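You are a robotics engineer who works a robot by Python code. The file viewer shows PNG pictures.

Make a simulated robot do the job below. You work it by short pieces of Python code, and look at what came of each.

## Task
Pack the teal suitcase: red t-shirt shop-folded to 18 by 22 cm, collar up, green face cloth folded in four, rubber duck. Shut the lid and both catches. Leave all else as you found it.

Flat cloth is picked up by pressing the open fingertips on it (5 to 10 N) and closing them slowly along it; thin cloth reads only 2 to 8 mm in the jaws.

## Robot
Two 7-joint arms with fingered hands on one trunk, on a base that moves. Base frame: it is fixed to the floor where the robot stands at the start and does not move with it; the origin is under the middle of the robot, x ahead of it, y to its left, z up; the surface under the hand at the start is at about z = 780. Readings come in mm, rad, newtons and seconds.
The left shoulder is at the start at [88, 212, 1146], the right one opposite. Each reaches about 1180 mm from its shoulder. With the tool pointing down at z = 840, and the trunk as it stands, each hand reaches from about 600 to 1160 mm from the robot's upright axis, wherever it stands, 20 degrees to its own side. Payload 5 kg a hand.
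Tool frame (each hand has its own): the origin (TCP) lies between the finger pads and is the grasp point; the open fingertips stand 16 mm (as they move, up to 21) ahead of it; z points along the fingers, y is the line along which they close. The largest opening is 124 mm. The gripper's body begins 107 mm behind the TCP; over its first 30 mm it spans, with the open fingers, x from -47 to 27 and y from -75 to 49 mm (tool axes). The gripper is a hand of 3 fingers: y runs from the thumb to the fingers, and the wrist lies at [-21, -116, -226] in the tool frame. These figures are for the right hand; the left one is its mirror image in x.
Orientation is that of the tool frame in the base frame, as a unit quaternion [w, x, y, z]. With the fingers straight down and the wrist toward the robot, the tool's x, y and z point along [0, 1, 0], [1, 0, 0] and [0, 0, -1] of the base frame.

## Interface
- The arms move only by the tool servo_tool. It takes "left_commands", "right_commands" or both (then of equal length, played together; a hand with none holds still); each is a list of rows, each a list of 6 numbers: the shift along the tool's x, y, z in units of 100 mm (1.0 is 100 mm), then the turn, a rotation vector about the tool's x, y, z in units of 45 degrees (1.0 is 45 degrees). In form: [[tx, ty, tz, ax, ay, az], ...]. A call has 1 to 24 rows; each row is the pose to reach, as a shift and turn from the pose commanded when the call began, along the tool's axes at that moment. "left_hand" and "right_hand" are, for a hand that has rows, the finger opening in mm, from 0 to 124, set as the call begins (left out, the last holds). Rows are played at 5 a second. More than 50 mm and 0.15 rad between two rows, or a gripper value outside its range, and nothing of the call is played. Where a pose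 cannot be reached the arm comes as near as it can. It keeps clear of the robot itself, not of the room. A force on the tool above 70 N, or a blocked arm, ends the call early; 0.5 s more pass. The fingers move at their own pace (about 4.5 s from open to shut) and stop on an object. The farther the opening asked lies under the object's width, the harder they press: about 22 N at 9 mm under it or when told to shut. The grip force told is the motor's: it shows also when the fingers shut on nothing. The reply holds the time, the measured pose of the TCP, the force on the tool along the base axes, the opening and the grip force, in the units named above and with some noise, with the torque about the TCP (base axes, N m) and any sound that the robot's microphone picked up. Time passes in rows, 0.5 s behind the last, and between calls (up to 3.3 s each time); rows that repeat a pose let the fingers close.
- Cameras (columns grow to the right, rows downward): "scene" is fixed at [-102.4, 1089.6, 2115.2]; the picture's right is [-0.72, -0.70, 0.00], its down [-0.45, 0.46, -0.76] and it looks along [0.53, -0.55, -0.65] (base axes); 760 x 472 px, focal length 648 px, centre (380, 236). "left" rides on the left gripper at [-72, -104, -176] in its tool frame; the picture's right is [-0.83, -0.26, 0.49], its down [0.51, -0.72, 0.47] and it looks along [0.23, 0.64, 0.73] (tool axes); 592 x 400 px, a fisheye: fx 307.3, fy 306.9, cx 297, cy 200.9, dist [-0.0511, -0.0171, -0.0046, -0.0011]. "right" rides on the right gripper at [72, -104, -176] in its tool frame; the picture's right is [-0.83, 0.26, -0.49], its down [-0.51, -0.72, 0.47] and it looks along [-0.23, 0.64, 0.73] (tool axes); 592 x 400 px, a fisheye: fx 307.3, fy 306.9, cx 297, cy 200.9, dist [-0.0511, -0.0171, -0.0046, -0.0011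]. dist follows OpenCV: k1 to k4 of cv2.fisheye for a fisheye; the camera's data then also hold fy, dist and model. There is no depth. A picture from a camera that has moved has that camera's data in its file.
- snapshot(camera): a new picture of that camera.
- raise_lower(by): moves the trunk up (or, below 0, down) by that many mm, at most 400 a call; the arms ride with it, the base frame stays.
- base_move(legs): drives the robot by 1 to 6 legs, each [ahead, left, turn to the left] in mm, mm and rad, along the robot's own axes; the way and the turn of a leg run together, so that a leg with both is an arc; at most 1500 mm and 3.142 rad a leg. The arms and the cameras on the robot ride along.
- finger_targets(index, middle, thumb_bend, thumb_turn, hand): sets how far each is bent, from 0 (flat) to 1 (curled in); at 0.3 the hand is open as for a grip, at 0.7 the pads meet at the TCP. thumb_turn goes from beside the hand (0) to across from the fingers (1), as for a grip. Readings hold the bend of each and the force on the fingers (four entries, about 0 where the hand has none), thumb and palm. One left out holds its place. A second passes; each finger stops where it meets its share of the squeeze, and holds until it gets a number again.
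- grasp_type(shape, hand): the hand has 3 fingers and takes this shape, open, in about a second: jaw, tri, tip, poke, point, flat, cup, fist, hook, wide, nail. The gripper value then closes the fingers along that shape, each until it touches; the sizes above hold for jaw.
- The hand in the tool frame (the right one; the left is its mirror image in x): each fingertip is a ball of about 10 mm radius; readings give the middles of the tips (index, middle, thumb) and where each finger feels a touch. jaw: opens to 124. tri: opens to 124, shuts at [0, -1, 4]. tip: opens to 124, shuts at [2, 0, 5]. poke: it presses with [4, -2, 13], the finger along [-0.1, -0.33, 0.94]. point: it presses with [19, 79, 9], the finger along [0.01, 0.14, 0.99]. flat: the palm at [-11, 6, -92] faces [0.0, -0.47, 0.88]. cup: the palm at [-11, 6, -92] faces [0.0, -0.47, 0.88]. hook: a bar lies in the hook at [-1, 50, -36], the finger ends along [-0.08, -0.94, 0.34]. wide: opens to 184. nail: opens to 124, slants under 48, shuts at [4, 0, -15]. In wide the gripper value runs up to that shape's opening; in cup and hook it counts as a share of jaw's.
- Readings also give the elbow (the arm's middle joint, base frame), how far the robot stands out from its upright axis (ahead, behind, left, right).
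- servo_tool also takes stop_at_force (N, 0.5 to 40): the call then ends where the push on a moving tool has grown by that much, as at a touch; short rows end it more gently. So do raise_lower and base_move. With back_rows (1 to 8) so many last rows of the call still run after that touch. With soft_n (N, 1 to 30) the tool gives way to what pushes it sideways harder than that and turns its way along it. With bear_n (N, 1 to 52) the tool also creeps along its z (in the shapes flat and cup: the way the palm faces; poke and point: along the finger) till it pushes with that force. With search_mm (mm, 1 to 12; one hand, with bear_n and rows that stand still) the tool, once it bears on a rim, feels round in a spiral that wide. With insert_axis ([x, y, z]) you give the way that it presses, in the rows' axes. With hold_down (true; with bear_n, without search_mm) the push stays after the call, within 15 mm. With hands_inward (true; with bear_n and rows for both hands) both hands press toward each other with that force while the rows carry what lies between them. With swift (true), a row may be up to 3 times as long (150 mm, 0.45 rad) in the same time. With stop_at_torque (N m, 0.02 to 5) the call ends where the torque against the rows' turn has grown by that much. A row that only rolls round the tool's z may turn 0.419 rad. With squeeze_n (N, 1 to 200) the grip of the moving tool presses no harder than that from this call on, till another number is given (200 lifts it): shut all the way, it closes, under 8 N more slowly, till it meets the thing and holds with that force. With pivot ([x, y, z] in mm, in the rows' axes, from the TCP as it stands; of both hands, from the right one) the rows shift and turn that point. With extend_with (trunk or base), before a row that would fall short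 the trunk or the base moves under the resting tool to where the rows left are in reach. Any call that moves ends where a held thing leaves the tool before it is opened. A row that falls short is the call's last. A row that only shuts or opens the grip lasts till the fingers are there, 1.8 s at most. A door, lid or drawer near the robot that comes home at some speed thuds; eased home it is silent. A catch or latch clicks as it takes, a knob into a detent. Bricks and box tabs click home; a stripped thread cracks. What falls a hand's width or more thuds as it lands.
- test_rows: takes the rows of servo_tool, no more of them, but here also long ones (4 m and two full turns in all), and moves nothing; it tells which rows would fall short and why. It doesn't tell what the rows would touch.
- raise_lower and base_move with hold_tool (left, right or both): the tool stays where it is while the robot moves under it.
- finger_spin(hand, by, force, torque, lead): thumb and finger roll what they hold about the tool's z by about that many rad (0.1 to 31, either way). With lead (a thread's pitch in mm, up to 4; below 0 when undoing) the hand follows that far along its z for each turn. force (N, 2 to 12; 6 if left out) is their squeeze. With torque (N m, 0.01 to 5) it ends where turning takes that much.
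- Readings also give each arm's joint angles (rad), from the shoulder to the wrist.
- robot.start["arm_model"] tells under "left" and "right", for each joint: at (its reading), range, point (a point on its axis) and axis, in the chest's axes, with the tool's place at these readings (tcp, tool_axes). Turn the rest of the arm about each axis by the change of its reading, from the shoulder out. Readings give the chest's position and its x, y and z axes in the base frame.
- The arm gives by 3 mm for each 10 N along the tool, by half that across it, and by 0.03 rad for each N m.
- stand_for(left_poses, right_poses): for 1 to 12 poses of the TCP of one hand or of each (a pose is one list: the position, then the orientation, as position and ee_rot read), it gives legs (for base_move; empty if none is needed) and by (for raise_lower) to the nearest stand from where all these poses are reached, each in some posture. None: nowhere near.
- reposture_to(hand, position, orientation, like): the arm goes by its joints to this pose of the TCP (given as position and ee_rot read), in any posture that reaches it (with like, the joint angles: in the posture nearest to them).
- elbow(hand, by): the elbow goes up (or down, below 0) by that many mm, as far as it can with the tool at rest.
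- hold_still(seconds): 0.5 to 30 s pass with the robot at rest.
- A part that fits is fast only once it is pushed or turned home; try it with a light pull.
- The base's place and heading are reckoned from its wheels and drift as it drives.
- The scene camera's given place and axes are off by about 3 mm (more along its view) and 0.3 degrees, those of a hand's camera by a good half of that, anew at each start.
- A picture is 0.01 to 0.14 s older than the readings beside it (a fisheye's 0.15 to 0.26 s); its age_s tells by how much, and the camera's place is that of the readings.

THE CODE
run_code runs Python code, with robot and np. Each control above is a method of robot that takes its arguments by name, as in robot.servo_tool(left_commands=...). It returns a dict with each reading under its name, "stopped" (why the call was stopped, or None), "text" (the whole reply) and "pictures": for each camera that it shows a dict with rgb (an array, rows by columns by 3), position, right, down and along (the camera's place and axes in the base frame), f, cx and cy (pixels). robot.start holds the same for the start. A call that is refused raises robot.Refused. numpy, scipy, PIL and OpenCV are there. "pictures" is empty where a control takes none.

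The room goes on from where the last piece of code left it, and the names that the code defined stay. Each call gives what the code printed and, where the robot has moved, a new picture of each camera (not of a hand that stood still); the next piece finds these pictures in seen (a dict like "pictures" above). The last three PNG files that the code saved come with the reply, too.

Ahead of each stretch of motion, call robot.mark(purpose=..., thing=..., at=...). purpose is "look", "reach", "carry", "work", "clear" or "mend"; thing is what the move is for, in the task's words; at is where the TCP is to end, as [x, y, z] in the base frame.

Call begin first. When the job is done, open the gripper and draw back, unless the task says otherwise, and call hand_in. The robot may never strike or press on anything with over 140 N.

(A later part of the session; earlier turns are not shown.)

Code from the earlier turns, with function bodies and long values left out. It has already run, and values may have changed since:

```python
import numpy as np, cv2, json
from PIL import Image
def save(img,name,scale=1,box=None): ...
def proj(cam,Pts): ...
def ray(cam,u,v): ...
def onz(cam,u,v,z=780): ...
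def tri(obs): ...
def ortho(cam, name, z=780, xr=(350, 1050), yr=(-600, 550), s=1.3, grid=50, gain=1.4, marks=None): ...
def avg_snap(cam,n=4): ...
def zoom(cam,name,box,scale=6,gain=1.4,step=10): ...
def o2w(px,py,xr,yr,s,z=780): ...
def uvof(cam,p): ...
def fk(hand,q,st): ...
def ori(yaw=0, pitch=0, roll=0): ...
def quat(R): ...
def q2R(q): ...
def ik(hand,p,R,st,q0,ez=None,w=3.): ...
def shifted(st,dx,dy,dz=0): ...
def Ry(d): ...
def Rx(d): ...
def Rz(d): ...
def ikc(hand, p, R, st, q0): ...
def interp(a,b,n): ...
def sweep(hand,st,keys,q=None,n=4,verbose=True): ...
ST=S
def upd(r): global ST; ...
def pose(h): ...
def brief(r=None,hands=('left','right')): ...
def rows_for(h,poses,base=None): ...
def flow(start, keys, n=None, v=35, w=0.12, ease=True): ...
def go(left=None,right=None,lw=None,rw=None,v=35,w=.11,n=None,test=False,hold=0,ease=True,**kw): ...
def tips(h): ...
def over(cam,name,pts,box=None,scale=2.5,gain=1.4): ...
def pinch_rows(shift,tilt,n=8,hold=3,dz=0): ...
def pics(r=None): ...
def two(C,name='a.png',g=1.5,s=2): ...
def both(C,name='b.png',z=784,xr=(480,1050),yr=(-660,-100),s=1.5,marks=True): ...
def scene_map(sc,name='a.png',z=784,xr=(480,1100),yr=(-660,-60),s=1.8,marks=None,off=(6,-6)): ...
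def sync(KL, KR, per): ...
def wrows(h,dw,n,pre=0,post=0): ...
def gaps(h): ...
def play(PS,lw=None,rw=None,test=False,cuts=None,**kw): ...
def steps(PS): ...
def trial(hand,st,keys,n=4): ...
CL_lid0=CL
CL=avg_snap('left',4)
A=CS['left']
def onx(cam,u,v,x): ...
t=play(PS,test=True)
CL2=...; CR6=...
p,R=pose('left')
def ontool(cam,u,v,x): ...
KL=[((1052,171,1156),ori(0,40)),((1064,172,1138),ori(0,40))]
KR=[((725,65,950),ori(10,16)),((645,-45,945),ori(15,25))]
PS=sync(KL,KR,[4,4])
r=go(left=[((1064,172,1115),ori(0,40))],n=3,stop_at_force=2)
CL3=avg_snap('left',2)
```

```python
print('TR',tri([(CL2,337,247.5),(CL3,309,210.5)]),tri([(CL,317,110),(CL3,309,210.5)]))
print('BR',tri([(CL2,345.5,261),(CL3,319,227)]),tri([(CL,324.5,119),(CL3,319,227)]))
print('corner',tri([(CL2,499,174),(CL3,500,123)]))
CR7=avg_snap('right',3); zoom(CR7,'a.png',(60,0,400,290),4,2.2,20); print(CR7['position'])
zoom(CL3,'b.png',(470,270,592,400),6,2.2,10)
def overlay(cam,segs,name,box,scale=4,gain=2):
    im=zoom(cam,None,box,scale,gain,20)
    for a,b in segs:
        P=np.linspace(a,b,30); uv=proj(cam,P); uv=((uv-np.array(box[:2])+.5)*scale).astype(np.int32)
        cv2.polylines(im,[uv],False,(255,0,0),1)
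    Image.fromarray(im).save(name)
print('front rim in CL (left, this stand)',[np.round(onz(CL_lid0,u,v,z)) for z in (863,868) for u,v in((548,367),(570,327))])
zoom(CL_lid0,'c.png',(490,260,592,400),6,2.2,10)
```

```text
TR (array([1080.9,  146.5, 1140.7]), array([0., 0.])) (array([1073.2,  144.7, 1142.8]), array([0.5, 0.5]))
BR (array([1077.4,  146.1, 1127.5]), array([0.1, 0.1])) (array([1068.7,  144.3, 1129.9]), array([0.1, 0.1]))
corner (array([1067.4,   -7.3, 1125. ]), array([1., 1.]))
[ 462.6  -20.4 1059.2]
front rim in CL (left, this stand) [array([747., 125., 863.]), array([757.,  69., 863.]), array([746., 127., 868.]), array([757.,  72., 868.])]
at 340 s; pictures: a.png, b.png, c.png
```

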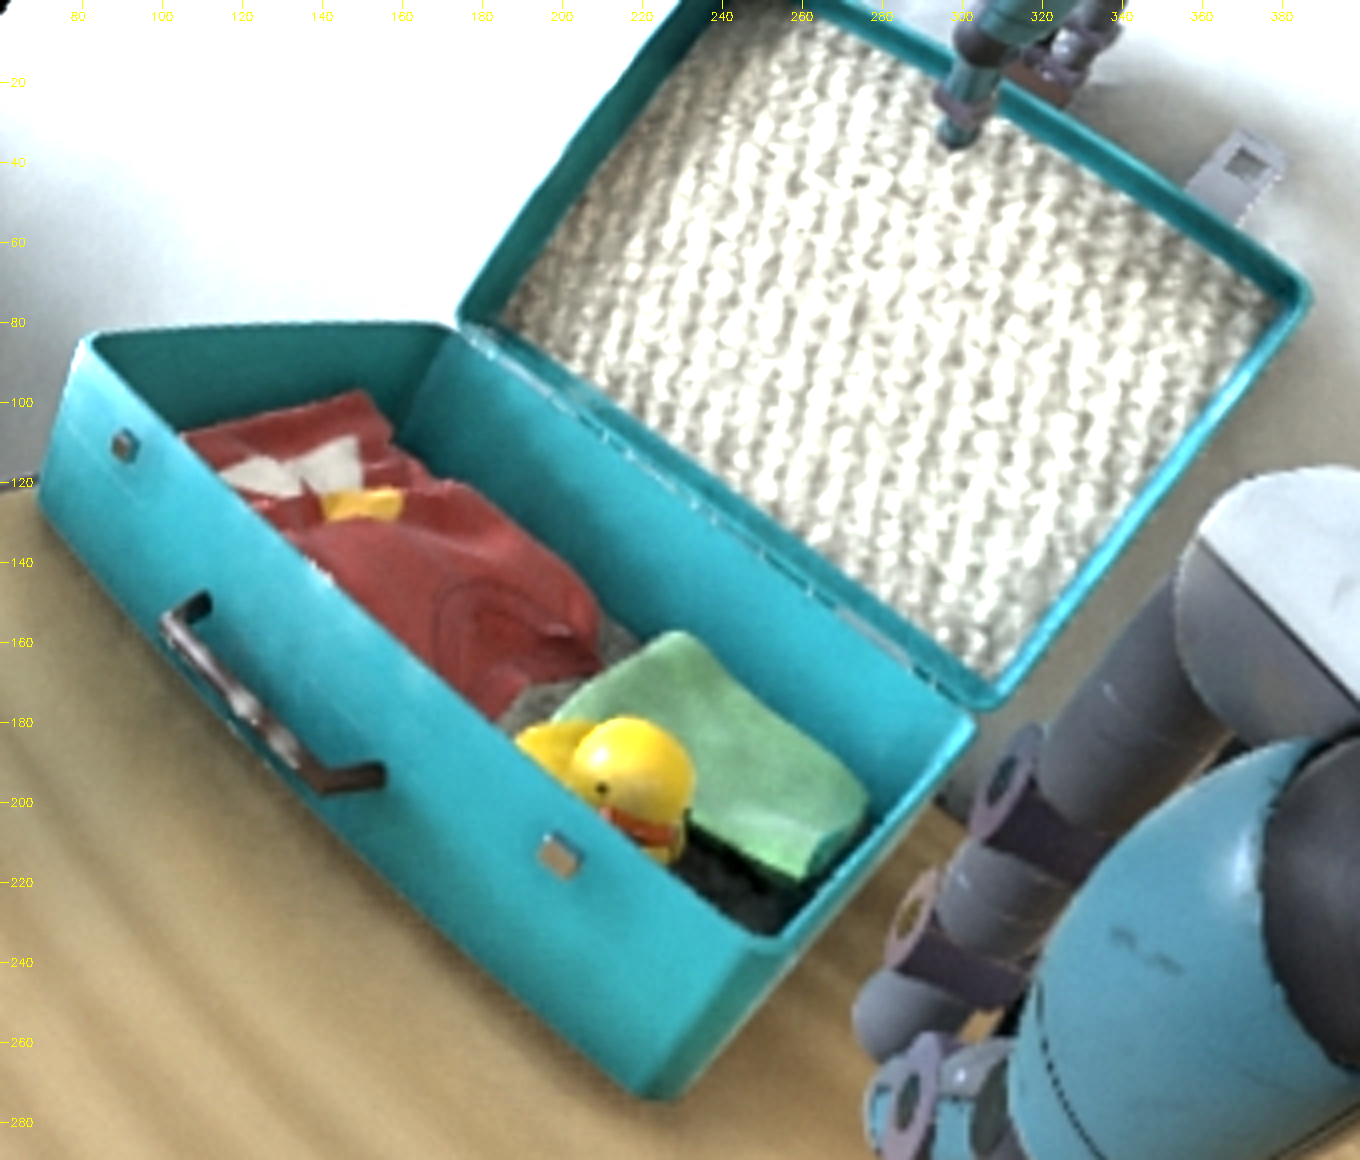

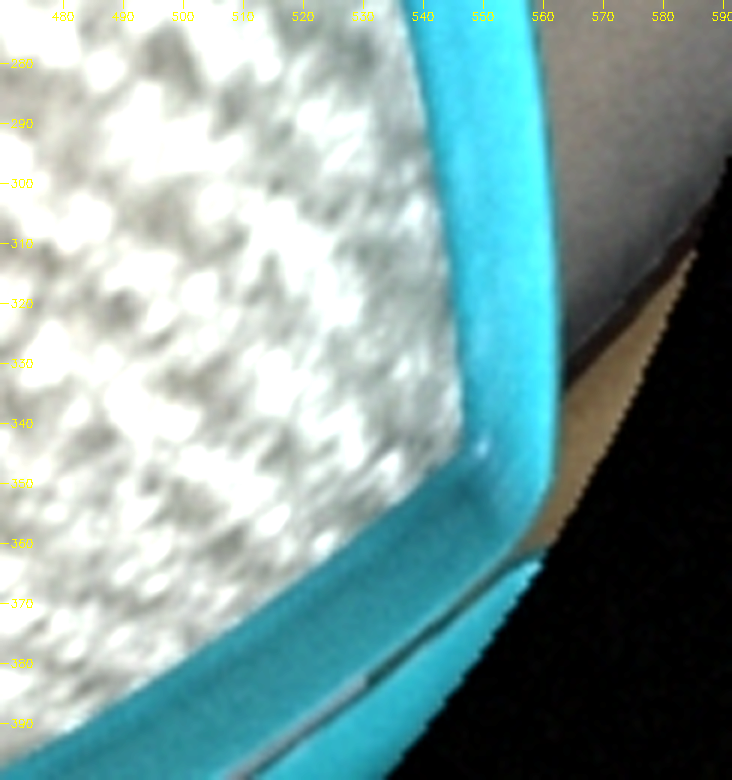

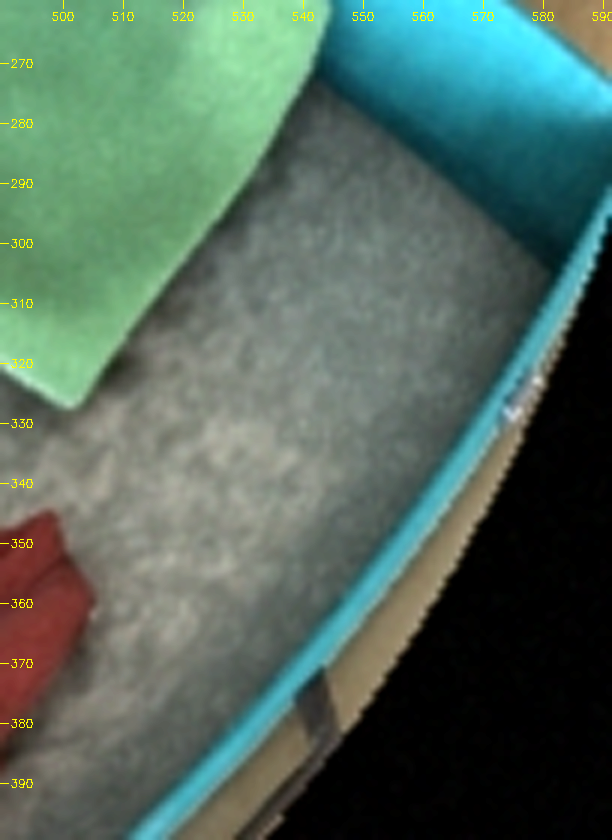

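```python
HG=np.array([1023.,866.]); YL=172.5
def lidpt(th,r,n):
    t=np.radians(th); return HG+r*np.array([-np.cos(t),np.sin(t)])+n*np.array([np.sin(t),np.cos(t)])
def from_tip(P,p,ty,tz):
    a=np.radians(p); yv=np.array([np.cos(a),np.sin(a)]); zv=np.array([np.sin(a),-np.cos(a)]); c=P-ty*yv-tz*zv
    return (np.array([c[0],YL,c[1]]),ori(0,p))
B_=[from_tip(lidpt(th,r,25.6),p,w/2+10,5) for th,r,p,w in((98.5,277,39,42),(97,277.5,35,37),(95,277.5,29,32),(92.5,277.5,23,28),(90,278,17,28),(87,278,12,28),(84,278.5,8,28))]
ths=[76.5,73.5,70,66,62,57.5,53,48.5,44,39.5,35.5,32,30]
pf=lambda th: float(np.interp(th,[0,30,55,70,79.3],[60,47,31,18,8]))
C_=[from_tip(lidpt(th,279,0.6),pf(th),-24,4) for th in ths]
D_=[from_tip(lidpt(th,279,0.6),pf(th),-24,4) for th in(25,15,5,0)]
PS={'left':B_+C_}; steps(PS); print([np.round(p[0][[0,2]]).tolist() for p in B_+C_+D_])
t=play({'left':B_+C_+D_},test=True); sweep('left',ST,[B_[-1],C_[5],C_[-1],D_[-1]])
if t.startswith('every'):
    robot.mark(purpose='work',thing='suitcase lid',at=[float(v) for v in D_[-1][0]])
    r=play(PS,lw=28); print(ST['left_finger forces'],r.get('left_touch'),tips('left').round())
    CL4=avg_snap('left',2); zoom(CL4,'a.png',(220,160,400,340),5,1.8,20)
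```

```text
left 20 max step 22 mm 0.105 rad
[[1062.0, 1121.0], [1056.0, 1126.0], [1048.0, 1132.0], [1037.0, 1137.0], [1024.0, 1142.0], [1010.0, 1145.0], [995.0, 1147.0], [981.0, 1146.0], [967.0, 1143.0], [950.0, 1140.0], [931.0, 1134.0], [913.0, 1126.0], [893.0, 1117.0], [874.0, 1105.0], [856.0, 1092.0], [839.0, 1078.0], [824.0, 1063.0], [811.0, 1048.0], [801.0, 1034.0], [795.0, 1026.0], [783.0, 1005.0], [765.0, 960.0], [755.0, 913.0], [753.0, 889.0]]
24 every row is in reach
left fingertips at the last pose, as now bent (base frame): [[773.0, 163.0, 916.0], [773.0, 188.0, 916.0], [739.0, 172.0, 859.0]]
   left [ 995.  172. 1147.] [ 1.6   0.6  -0.76  1.62  0.69 -1.52  0.64] err 0 marg 0.49 j6 elbow [ 553.  436. 1131.]
   left [ 893.  172. 1117.] [ 1.3   0.81 -0.72  2.11  0.36 -1.34  0.9 ] err 0 marg 0.40 j4 elbow [ 449.  516. 1063.]
   left [ 795.  172. 1026.] [ 0.85  0.93 -0.72  2.35 -0.3  -1.11  1.22] err 0 marg 0.16 j4 elbow [314. 555. 998.]
   left [753. 172. 889.] [ 0.52  0.87 -0.77  2.17 -1.09 -0.94  1.69] err 0 marg 0.34 j4 elbow [219. 534. 941.]
t 342.4 stopped stopped in row 8 (left hand): the held thing left the tool; the commanded pose is now the measured one base [101.7, -24.1, -0.002]
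  left [987.2, 173.5, 1147.9] z [ 0.17 -0.   -0.99] y [0.99 0.   0.17] F [0.0, 0.3, 0.1] w 28.3 g 0.1 elb [544.9, 448.1, 1131.9] q [ 1.6   0.63 -0.78  1.66  0.69 -1.5   0.67]
   > stopped in row 8 (left hand): the held thing left the tool; the commanded pose is now the measured one
[0.1, 0.1, 0.0, 0.1, 0.1, 0.0] None [[1014.  165. 1147.]
 [1011.  189. 1147.]
 [ 963.  174. 1141.]]
at 342 s; pictures: scene, left, a.png
```

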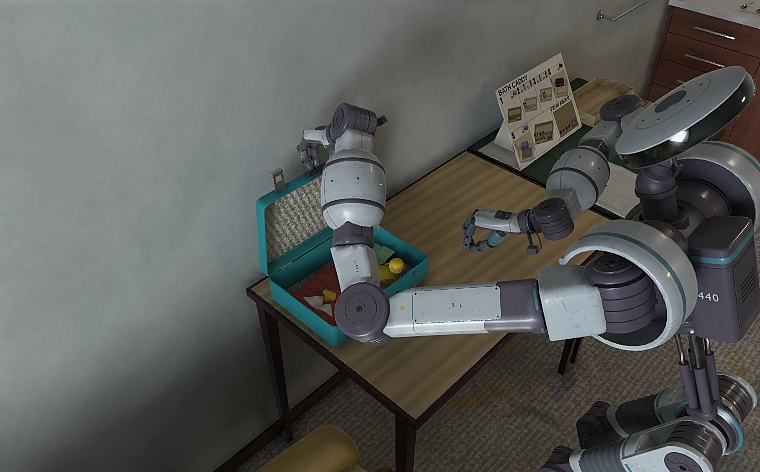

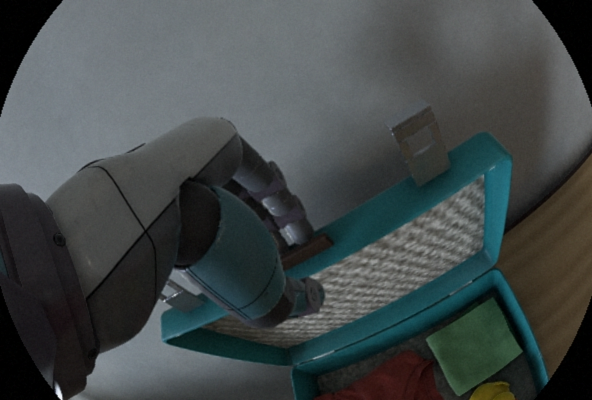

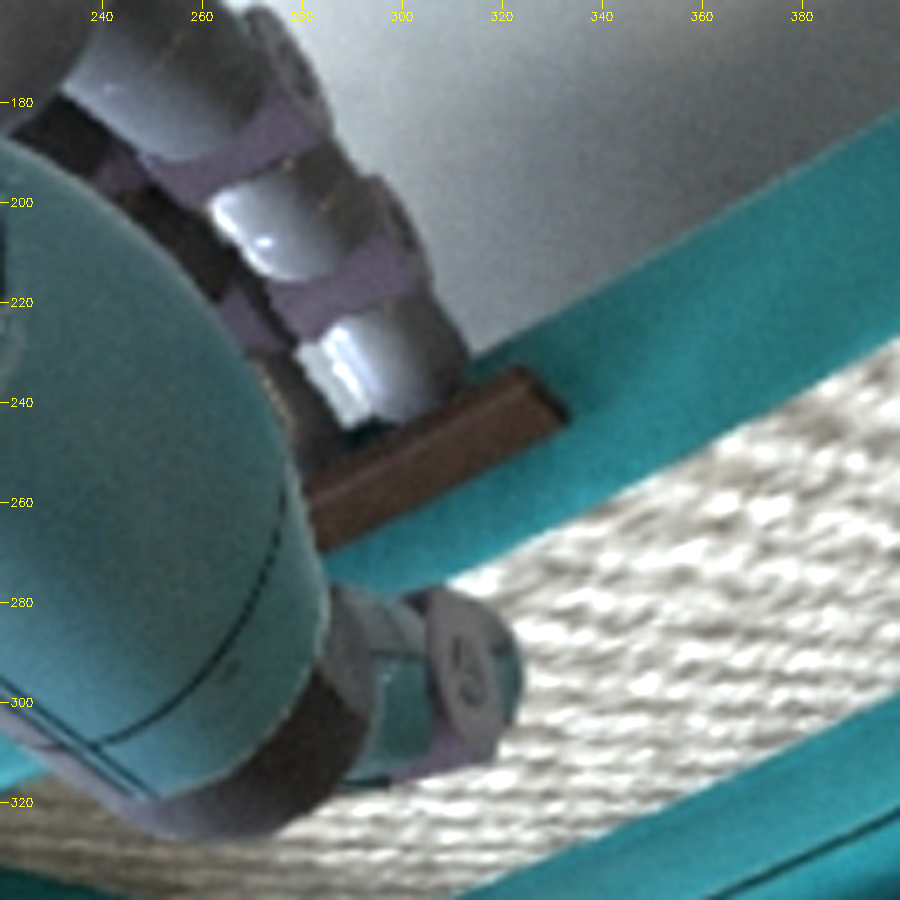

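```python
def ony(cam,u,v,y):
    q=np.array(onz(cam,u,v,0.)); c=cam['position']; d=q-c
    if d@cam['along']<0: d=-d
    return c+d*(y-c[1])/d[1]
def oncirc(cam,u,v,r):
    q=np.array(onz(cam,u,v,0.)); c=cam['position']; d=q-c; d/=np.linalg.norm(d)
    if d@cam['along']<0: d=-d
    s=np.arange(80,700,.2); P=c+s[:,None]*d; e=np.hypot(P[:,0]-HG[0],P[:,2]-HG[1])-r; i=np.argmax(e<0); return P[i].round(1)
CL5=avg_snap('left',2)
print('top',oncirc(CL5,324,234,281.7),'base',oncirc(CL5,333.5,243.5,268.2),ony(CL5,324,234,146.5).round(1),CL5['position'])
print('rim',oncirc(CL5,380,238,264))
print('hinge barrel',[np.round(onz(CL5,u,v,866)) for u,v in((447,297),(470,283),(313,358))])
zoom(CL5,'a.png',(270,90,560,400),3,1.8,20)
print(np.abs(CL5['rgb'].astype(float)-CL4['rgb']).mean())
CR8=avg_snap('right',2); zoom(CR8,'b.png',(160,0,400,200),5,1.8,20)
```

```text
top [1001.9  147.1 1146.8] base [1001.2  146.4 1133.2] [1000.1  146.5 1148.7] [ 855.8  100.8 1305.2]
rim [ 988.5  113.8 1127.7]
hinge barrel [array([1021.,   79.,  866.]), array([1021.,   38.,  866.]), array([1026.,  312.,  866.])]
1.297837837837838
at 342 s; pictures: a.png, b.png
```

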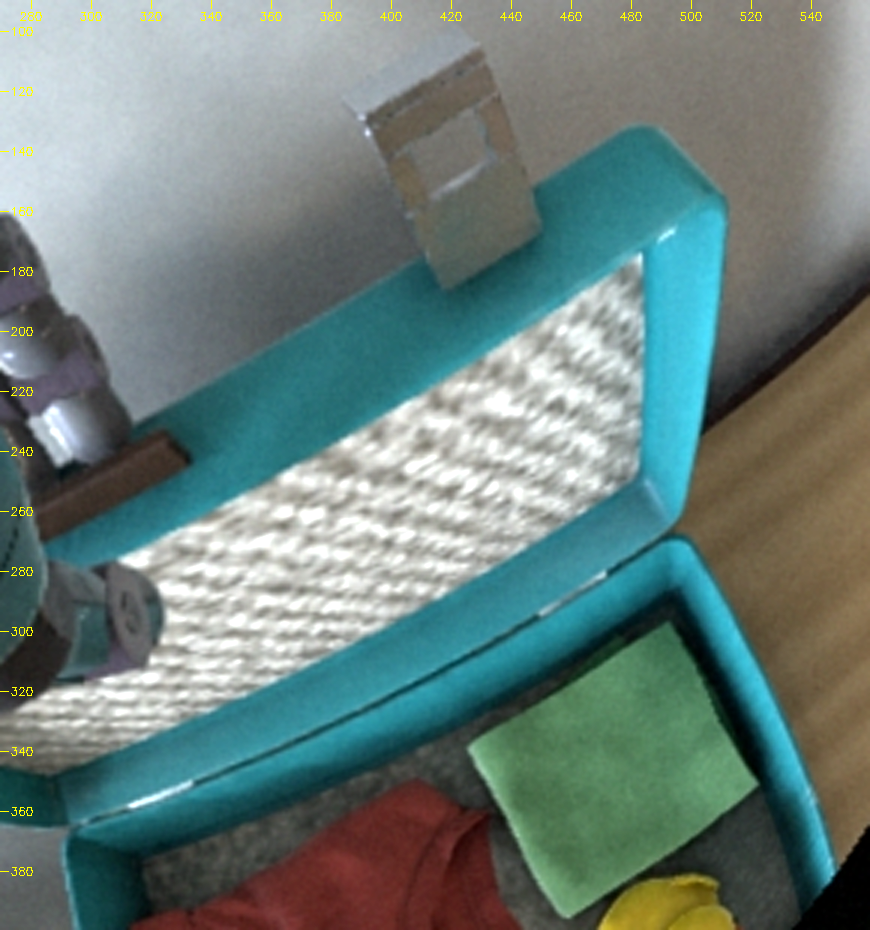

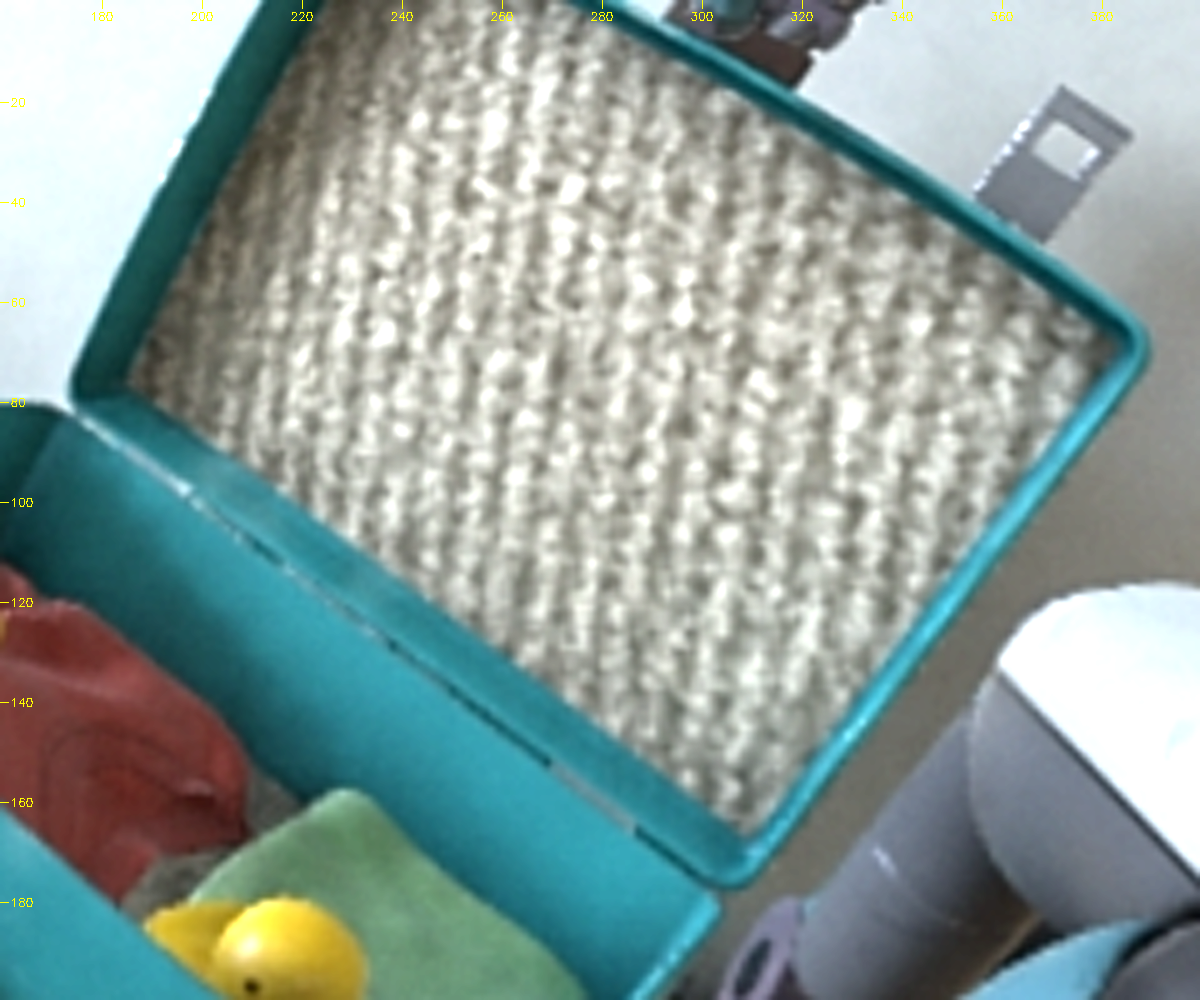

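```python
ths=[76,73.5,70,66,62,57.5,53,48.5,44,39.5,35.5,32,30]
C_=[from_tip(lidpt(th,278,0.6),pf(th),-24,4) for th in ths]
PS={'left':C_}; steps(PS)
r=play(PS); print(ST['left_finger forces'],r.get('left_touch'),tips('left').round())
CL4=avg_snap('left',2); zoom(CL4,'a.png',(220,160,400,340),5,1.8,20)
```

```text
left 13 max step 22 mm 0.068 rad
t 345.5 stopped None base [101.8, -24.2, -0.002]
  left [795.1, 171.8, 1025.9] z [ 0.73  0.   -0.68] y [ 0.68 -0.    0.73] F [-1.9, 1.0, -1.3] w 26.4 g 0.0 elb [318.8, 559.9, 1008.8] q [ 0.88  0.94 -0.76  2.35 -0.3  -1.12  1.24]
   > left_touch: [-, -, [-0.1, -16.9, 4.2]]
[0.0, 0.0, 0.1, 0.0, 2.4, 0.0] [None, None, [-0.1, -16.9, 4.2]] [[ 814.  162. 1039.]
 [ 815.  187. 1040.]
 [ 781.  172. 1006.]]
at 345 s; pictures: scene, left, a.png
```

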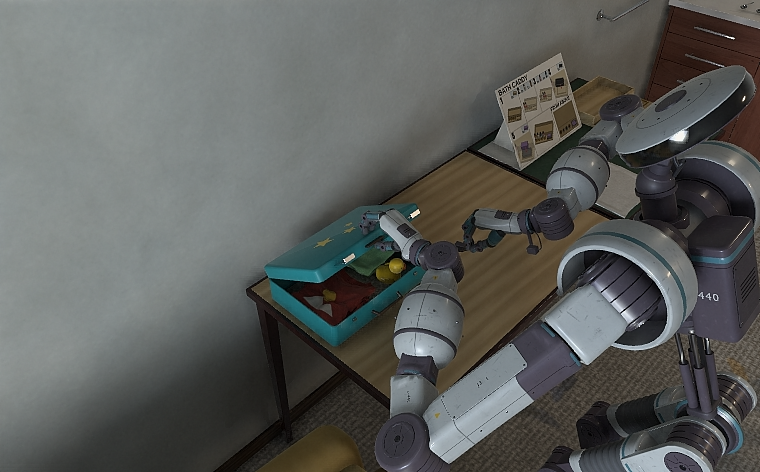

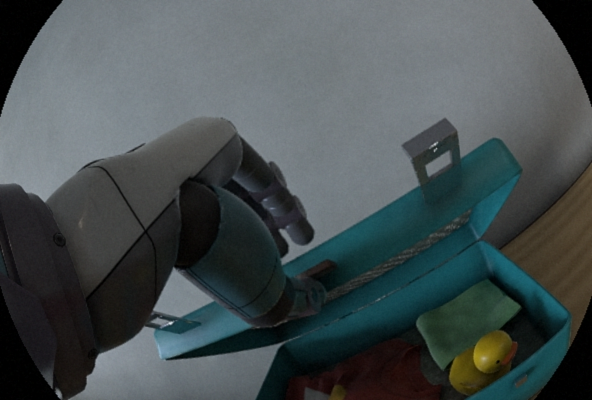

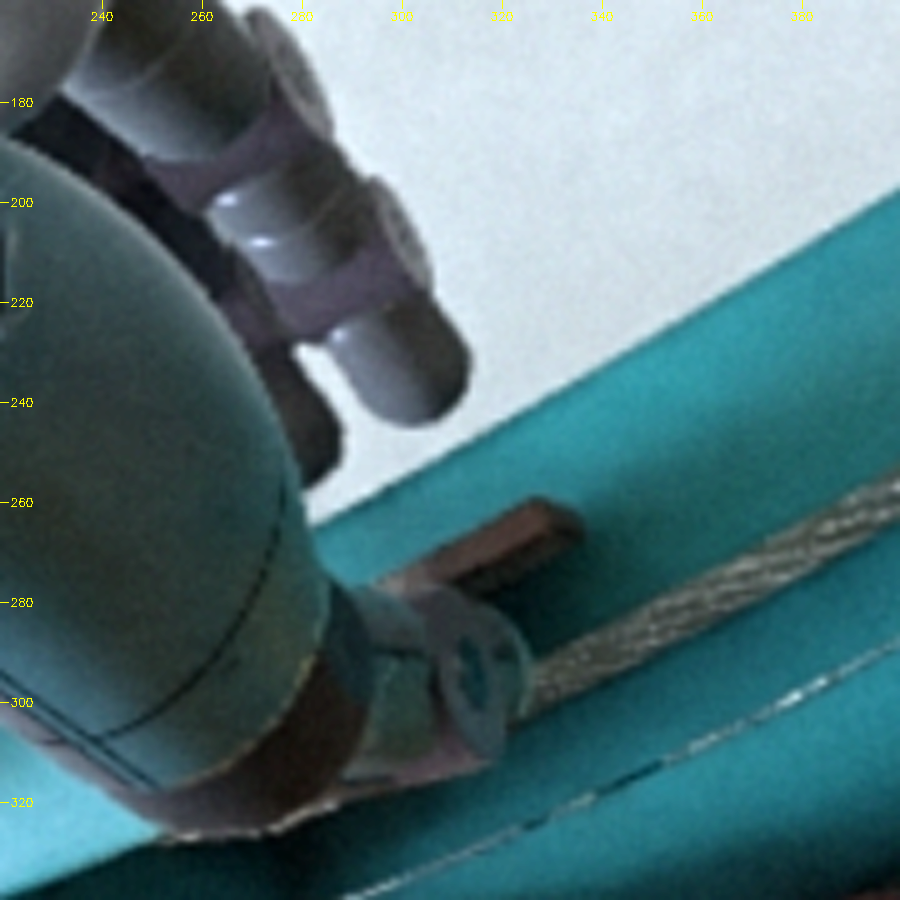

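```python
def lidco(P,th): 
    t=np.radians(th); d=np.array([P[0],P[2]])-HG; return np.round([d@[-np.cos(t),np.sin(t)],d@[np.sin(t),np.cos(t)]],1)
for n,(u,v) in(('outer top',(327,259)),('outer bottom',(330,265.5)),('base bottom',(336.5,266))):
    P=ony(CL4,u,v,146); print(n,P.round(1),lidco(P,30))
print('thumb',lidco(tips('left')[2],30),CL4['position'])
zoom(CL4,'a.png',(295,245,355,305),14,2.2,10)
CR8=avg_snap('right',3); zoom(CR8,'b.png',(90,20,330,200),5,1.8,20)
print('front rim',[np.round(onz(CL4,u,v,865)) for u,v in((569,322),(520,372),(497,395))])
zoom(CL4,'c.png',(400,220,592,400),5,2.2,20)
```

```text
outer top [ 778.4  146.  1023.6] [290.7  14.2]
outer bottom [ 776.1  146.  1019.6] [290.6   9.5]
base bottom [ 790.1  146.  1013. ] [275.2  10.9]
thumb [279.7  -0.2] [ 596.    99.5 1071.3]
front rim [array([752.,  -3., 865.]), array([745.,  57., 865.]), array([737.,  82., 865.])]
at 345 s; pictures: a.png, b.png, c.png
```

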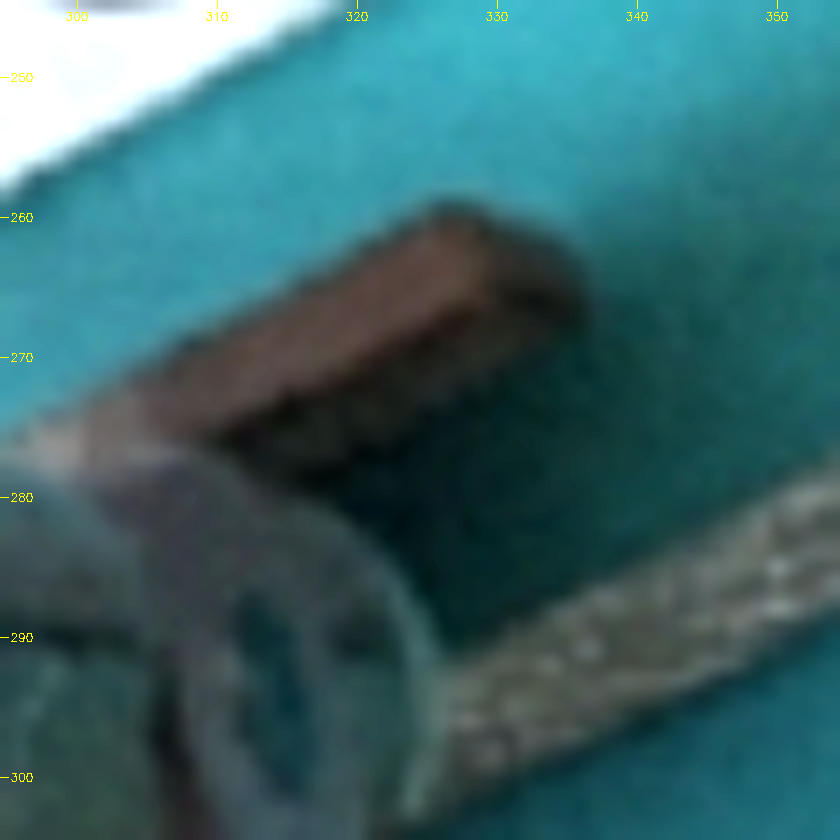

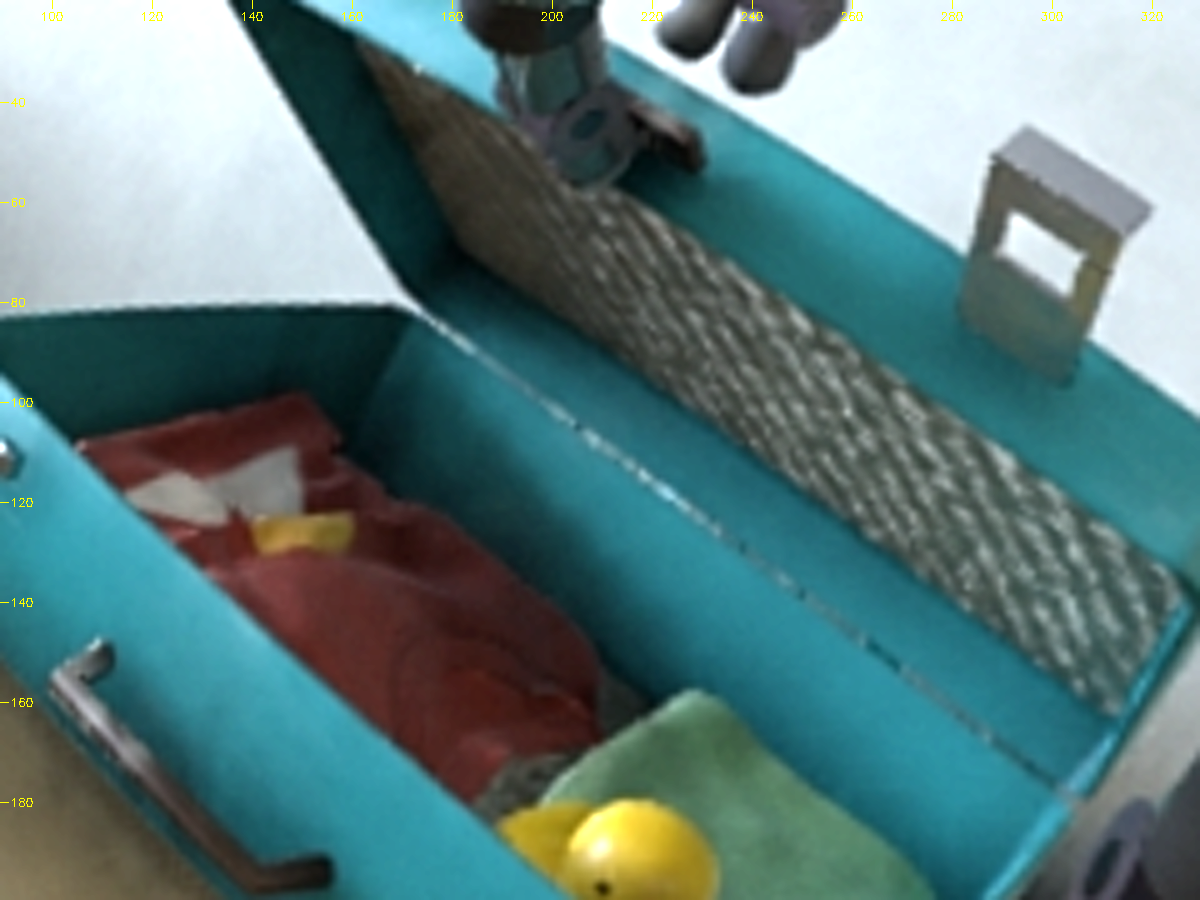

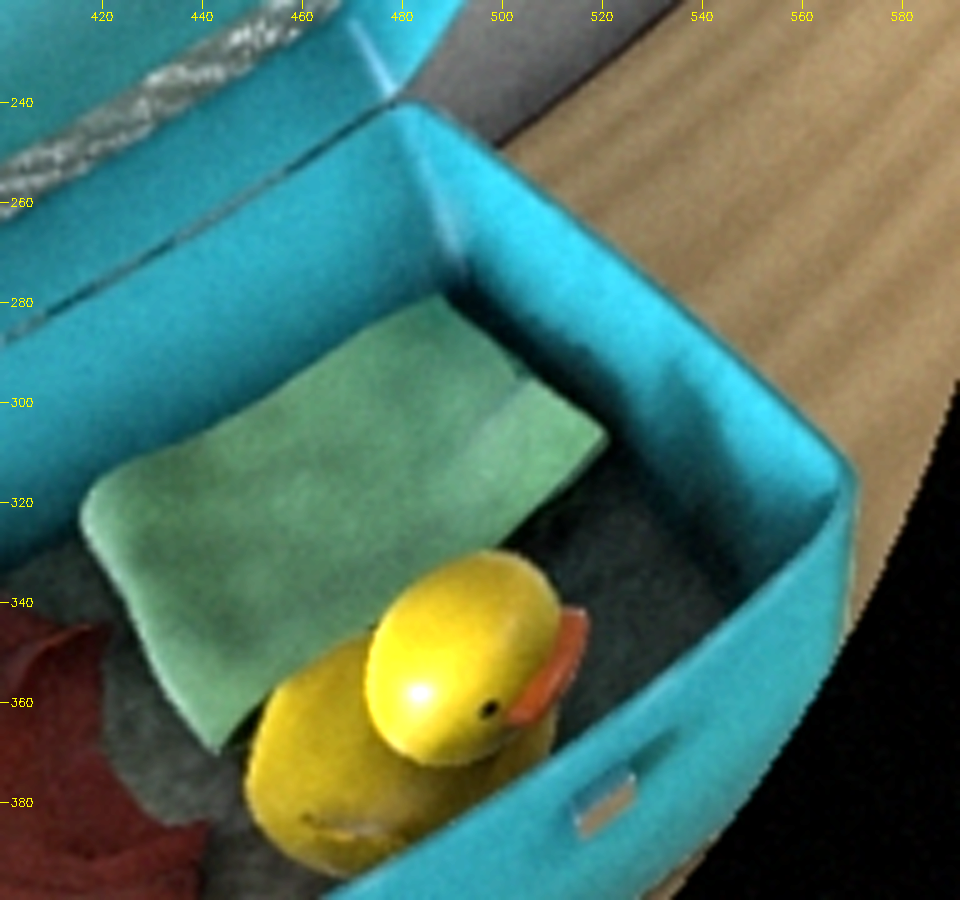

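```python
ths=[28,25,21.5,18,14.5,11,8,5.5,3.5,2,1,0.4]
D_=[from_tip(lidpt(th,280,0.6),pf(th),-24,4) for th in ths]
PS={'left':D_}; steps(PS)
r=play(PS); print(ST['left_finger forces'],r.get('left_touch'),tips('left').round())
if not r['stopped']:
    p,R=pose('left')
    r=go(left=[(p+[-1,0,-18],ori(0,60))],n=4,stop_at_force=8); print(ST['left_finger forces'],r.get('left_touch'),tips('left').round())
CL4=avg_snap('left',2); CR8=avg_snap('right',3); zoom(CR8,'b.png',(60,50,330,290),4,1.8,20)
```

```text
left 12 max step 17 mm 0.026 rad
t 348.4 stopped None base [101.8, -24.2, -0.002]
  left [751.6, 172.1, 890.4] z [ 0.87 -0.01 -0.5 ] y [0.5  0.   0.87] F [-3.5, 0.7, -2.5] w 29.3 g 0.1 elb [226.1, 540.0, 949.2] q [ 0.54  0.88 -0.81  2.17 -1.09 -0.96  1.71]
   > left_touch: [[-8.7, 15.9, 9.2], [16.0, 16.4, 8.8], [0.0, -21.1, -0.2]]
[0.5, 0.8, 0.0, 0.0, 5.9, 0.0] [[-8.7, 15.9, 9.2], [16.0, 16.4, 8.8], [0.0, -21.1, -0.2]] [[767. 162. 908.]
 [768. 188. 909.]
 [742. 172. 866.]]
t 349.7 stopped stopped in row 4 (left hand): the force on the tool changed by as much as was asked; the commanded pose now lies on the row's line, as far along as the tool got base [101.8, -24.1, -0.002]
  left [750.8, 172.3, 886.1] z [ 0.87  0.   -0.49] y [0.49 0.   0.87] F [-1.6, 1.7, 3.9] w 28.3 g 0.0 elb [223.0, 537.0, 944.8] q [ 0.53  0.87 -0.81  2.16 -1.12 -0.96  1.72]
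   > left_touch: [[-9.1, 17.1, 8.8], [17.9, 19.4, 12.4], [0.2, -18.7, -0.7]]
[3.2, 3.7, 0.1, 0.1, 4.8, 0.0] [[-9.1, 17.1, 8.8], [17.9, 19.4, 12.4], [0.2, -18.7, -0.7]] [[768. 164. 906.]
 [768. 187. 906.]
 [741. 173. 864.]]
at 350 s; pictures: scene, left, b.png
```

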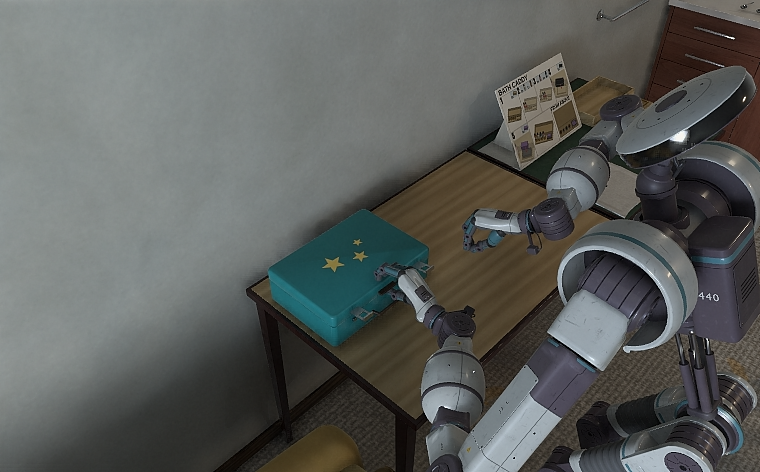

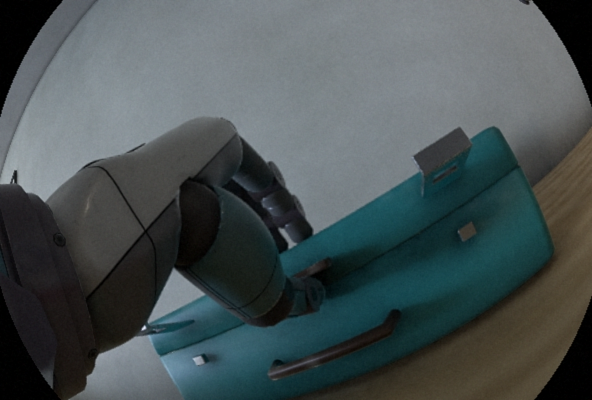

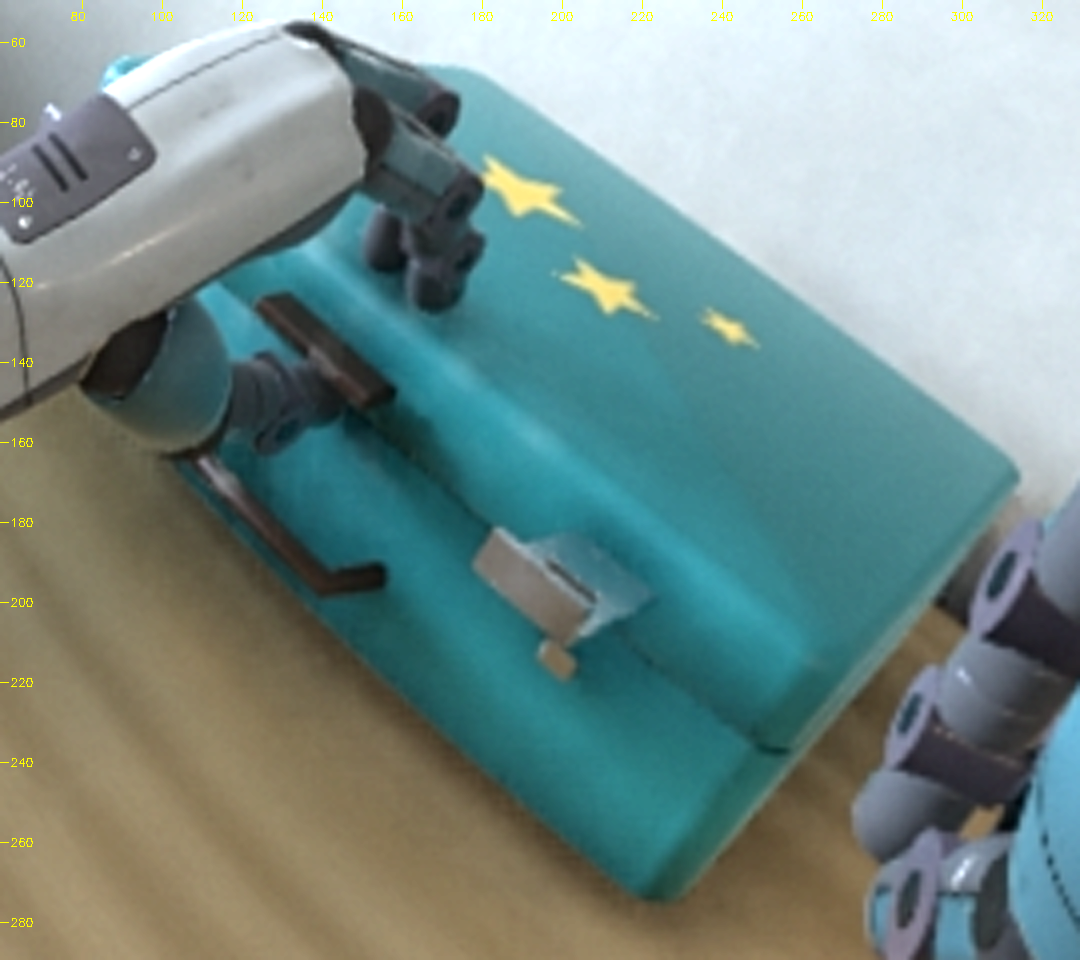

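```python
zoom(CR8,'a.png',(165,165,245,235),12,1.8,10)
zoom(CL4,'b.png',(400,115,520,255),7,2.0,10)
zoom(CL4,'c.png',(130,300,230,380),10,2.0,10)
print('left stud (right frame)',tri([(CR6,89.5,264.5),(CR7,90,111)]))
print('handle root',tri([(CR6,152,323),(CR7,111,150)]),tri([(CR6,246,377),(CR7,154,193.5)]))
print('seam',[np.round(onz(CR8,u,v,865)) for u,v in((160,161),(222,215),(245,233))])
print('foot',[np.round(onz(CR8,u,v,780)) for u,v in((120,183),(170,230),(215,270))])
print('left seam',[np.round(onz(CL4,u,v,865)) for u,v in((400,246),(480,196),(180,347))],CL4['position'])
```

```text
left stud (right frame) (array([747.4, 304.9, 850. ]), array([0.2, 0.2]))
handle root (array([748.7, 233.2, 825.5]), array([1.6, 1.6])) (array([749.3, 134.5, 823. ]), array([0.9, 0.9]))
seam [array([755., 148., 865.]), array([752.,  42., 865.]), array([753.,   8., 865.])]
foot [array([766., 207., 780.]), array([767.,  98., 780.]), array([764.,  14., 780.])]
left seam [array([733., 102., 865.]), array([728.,  44., 865.]), array([748., 311., 865.])] [546.7  99.3 883.2]
at 350 s; pictures: a.png, b.png, c.png
```

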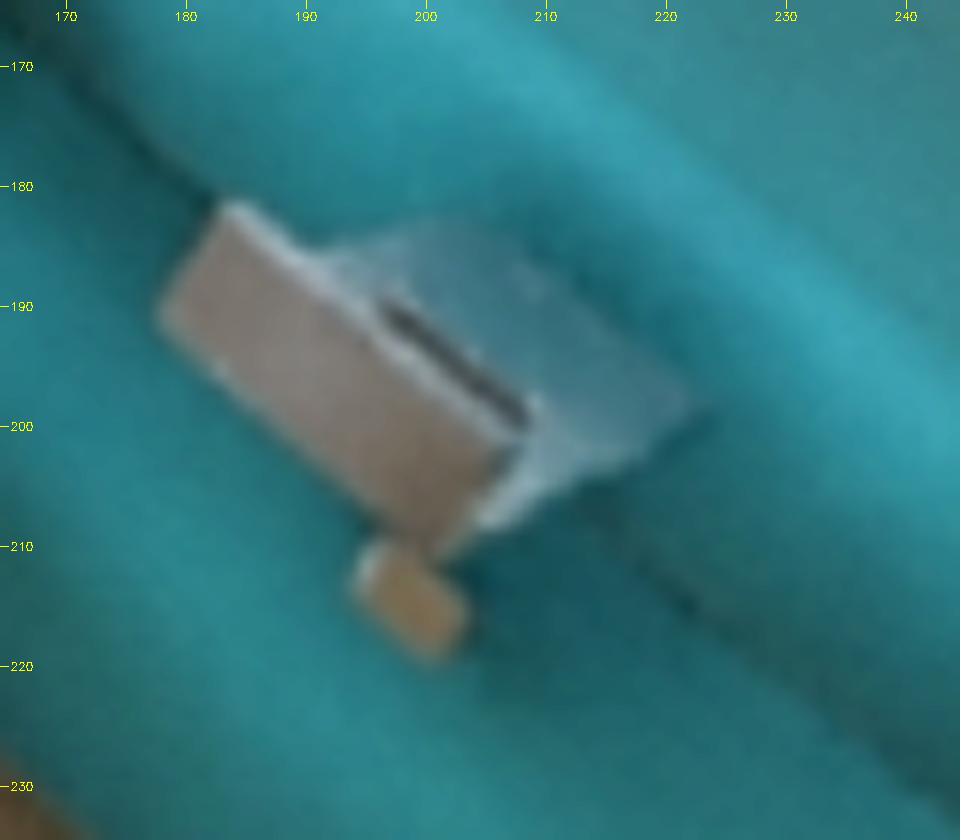

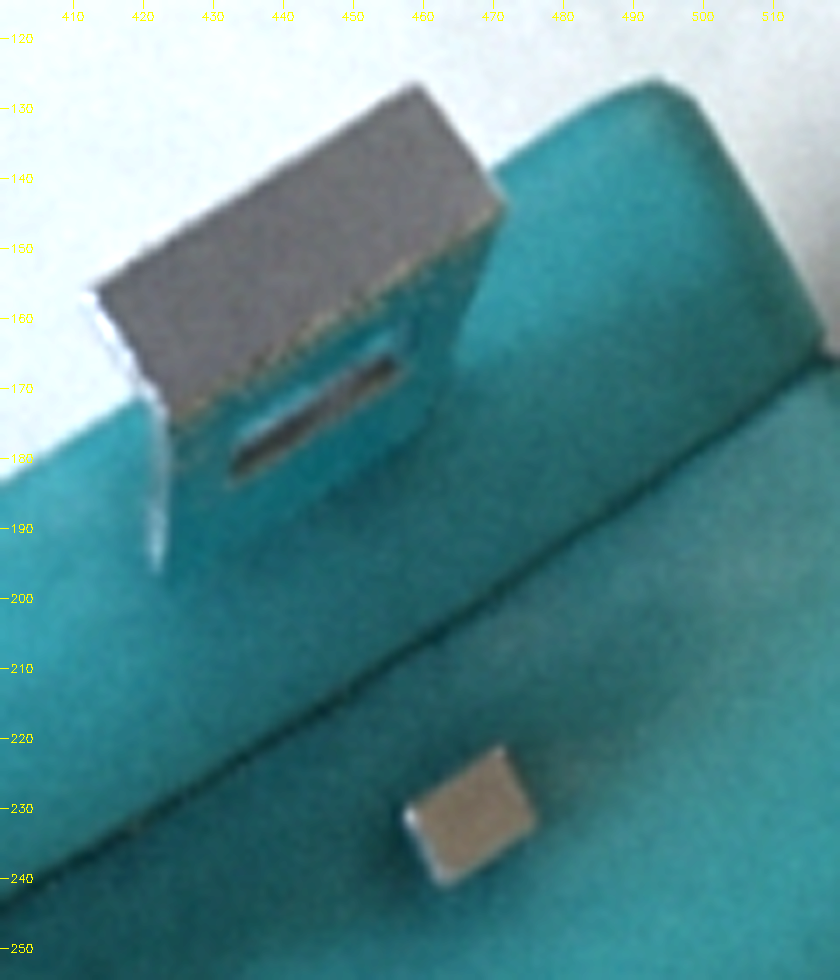

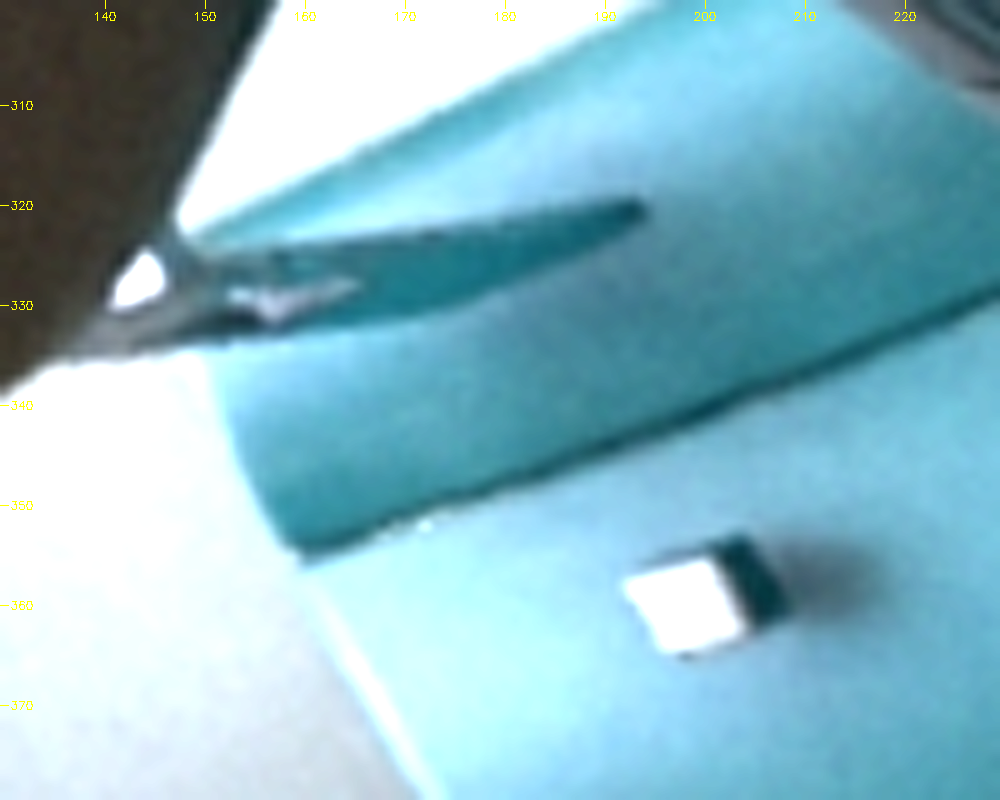

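```python
def onx(cam,u,v,x):
    q=np.array(onz(cam,u,v,0.)); c=cam['position']; d=q-c
    if d@cam['along']<0: d=-d
    return c+d*(x-c[0])/d[0]
print('RIGHT frame')
for x in (751,755): print(x,'hinge',onx(CR8,203,183,x).round(),onx(CR8,223,198,x).round(),'stud',onx(CR8,199.5,215,x-6).round(),'seam',onx(CR8,222,215,x+2).round())
hy=onx(CR8,223,198,753)[1]
print('tip low/high (right side)',ony(CR8,201.5,211,hy).round(),ony(CR8,208,202,hy).round())
print('LEFT frame')
for x in (751,755):
    print(x,'R hinge',onx(CL4,422,196,x).round(),onx(CL4,461,172,x).round(),'stud',onx(CL4,467,231,x-6).round(),'seam',onx(CL4,480,196,x+2).round(),'| L hinge',onx(CL4,194,320,x).round(),onx(CL4,173,331,x).round(),'stud',onx(CL4,198,360,x-6).round(),'seam',onx(CL4,180,347,x+2).round())
hy=onx(CL4,461,172,753)[1]; print('tip',ony(CL4,472,144,hy).round(),ony(CL4,459,126,hy).round())
print('both',tri([(CL4,472,144),(CR8,201.5,211)]),tri([(CL4,467,231),(CR8,199.5,215)]))
```

```text
RIGHT frame
751 hinge [751.  81. 883.] [751.  51. 885.] stud [745.  64. 850.] seam [753.  42. 864.]
755 hinge [755.  82. 881.] [755.  52. 882.] stud [749.  65. 847.] seam [757.  43. 862.]
tip low/high (right side) [703.  51. 886.] [708.  51. 896.]
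LEFT frame
751 R hinge [751.  73. 884.] [751.  40. 884.] stud [745.  58. 849.] seam [753.  36. 863.] | L hinge [751. 280. 883.] [751. 312. 881.] stud [745. 295. 849.] seam [753. 316. 865.]
755 R hinge [755.  73. 884.] [755.  39. 884.] stud [749.  57. 848.] seam [757.  35. 862.] | L hinge [755. 283. 883.] [755. 316. 881.] stud [749. 298. 848.] seam [757. 320. 864.]
tip [703.  40. 893.] [706.  40. 905.]
both (array([691. ,  46.3, 893.2]), array([2.1, 2.1])) (array([740.7,  60.8, 850.9]), array([2.2, 2.2]))
at 350 s; pictures: none, as the robot has not moved
```

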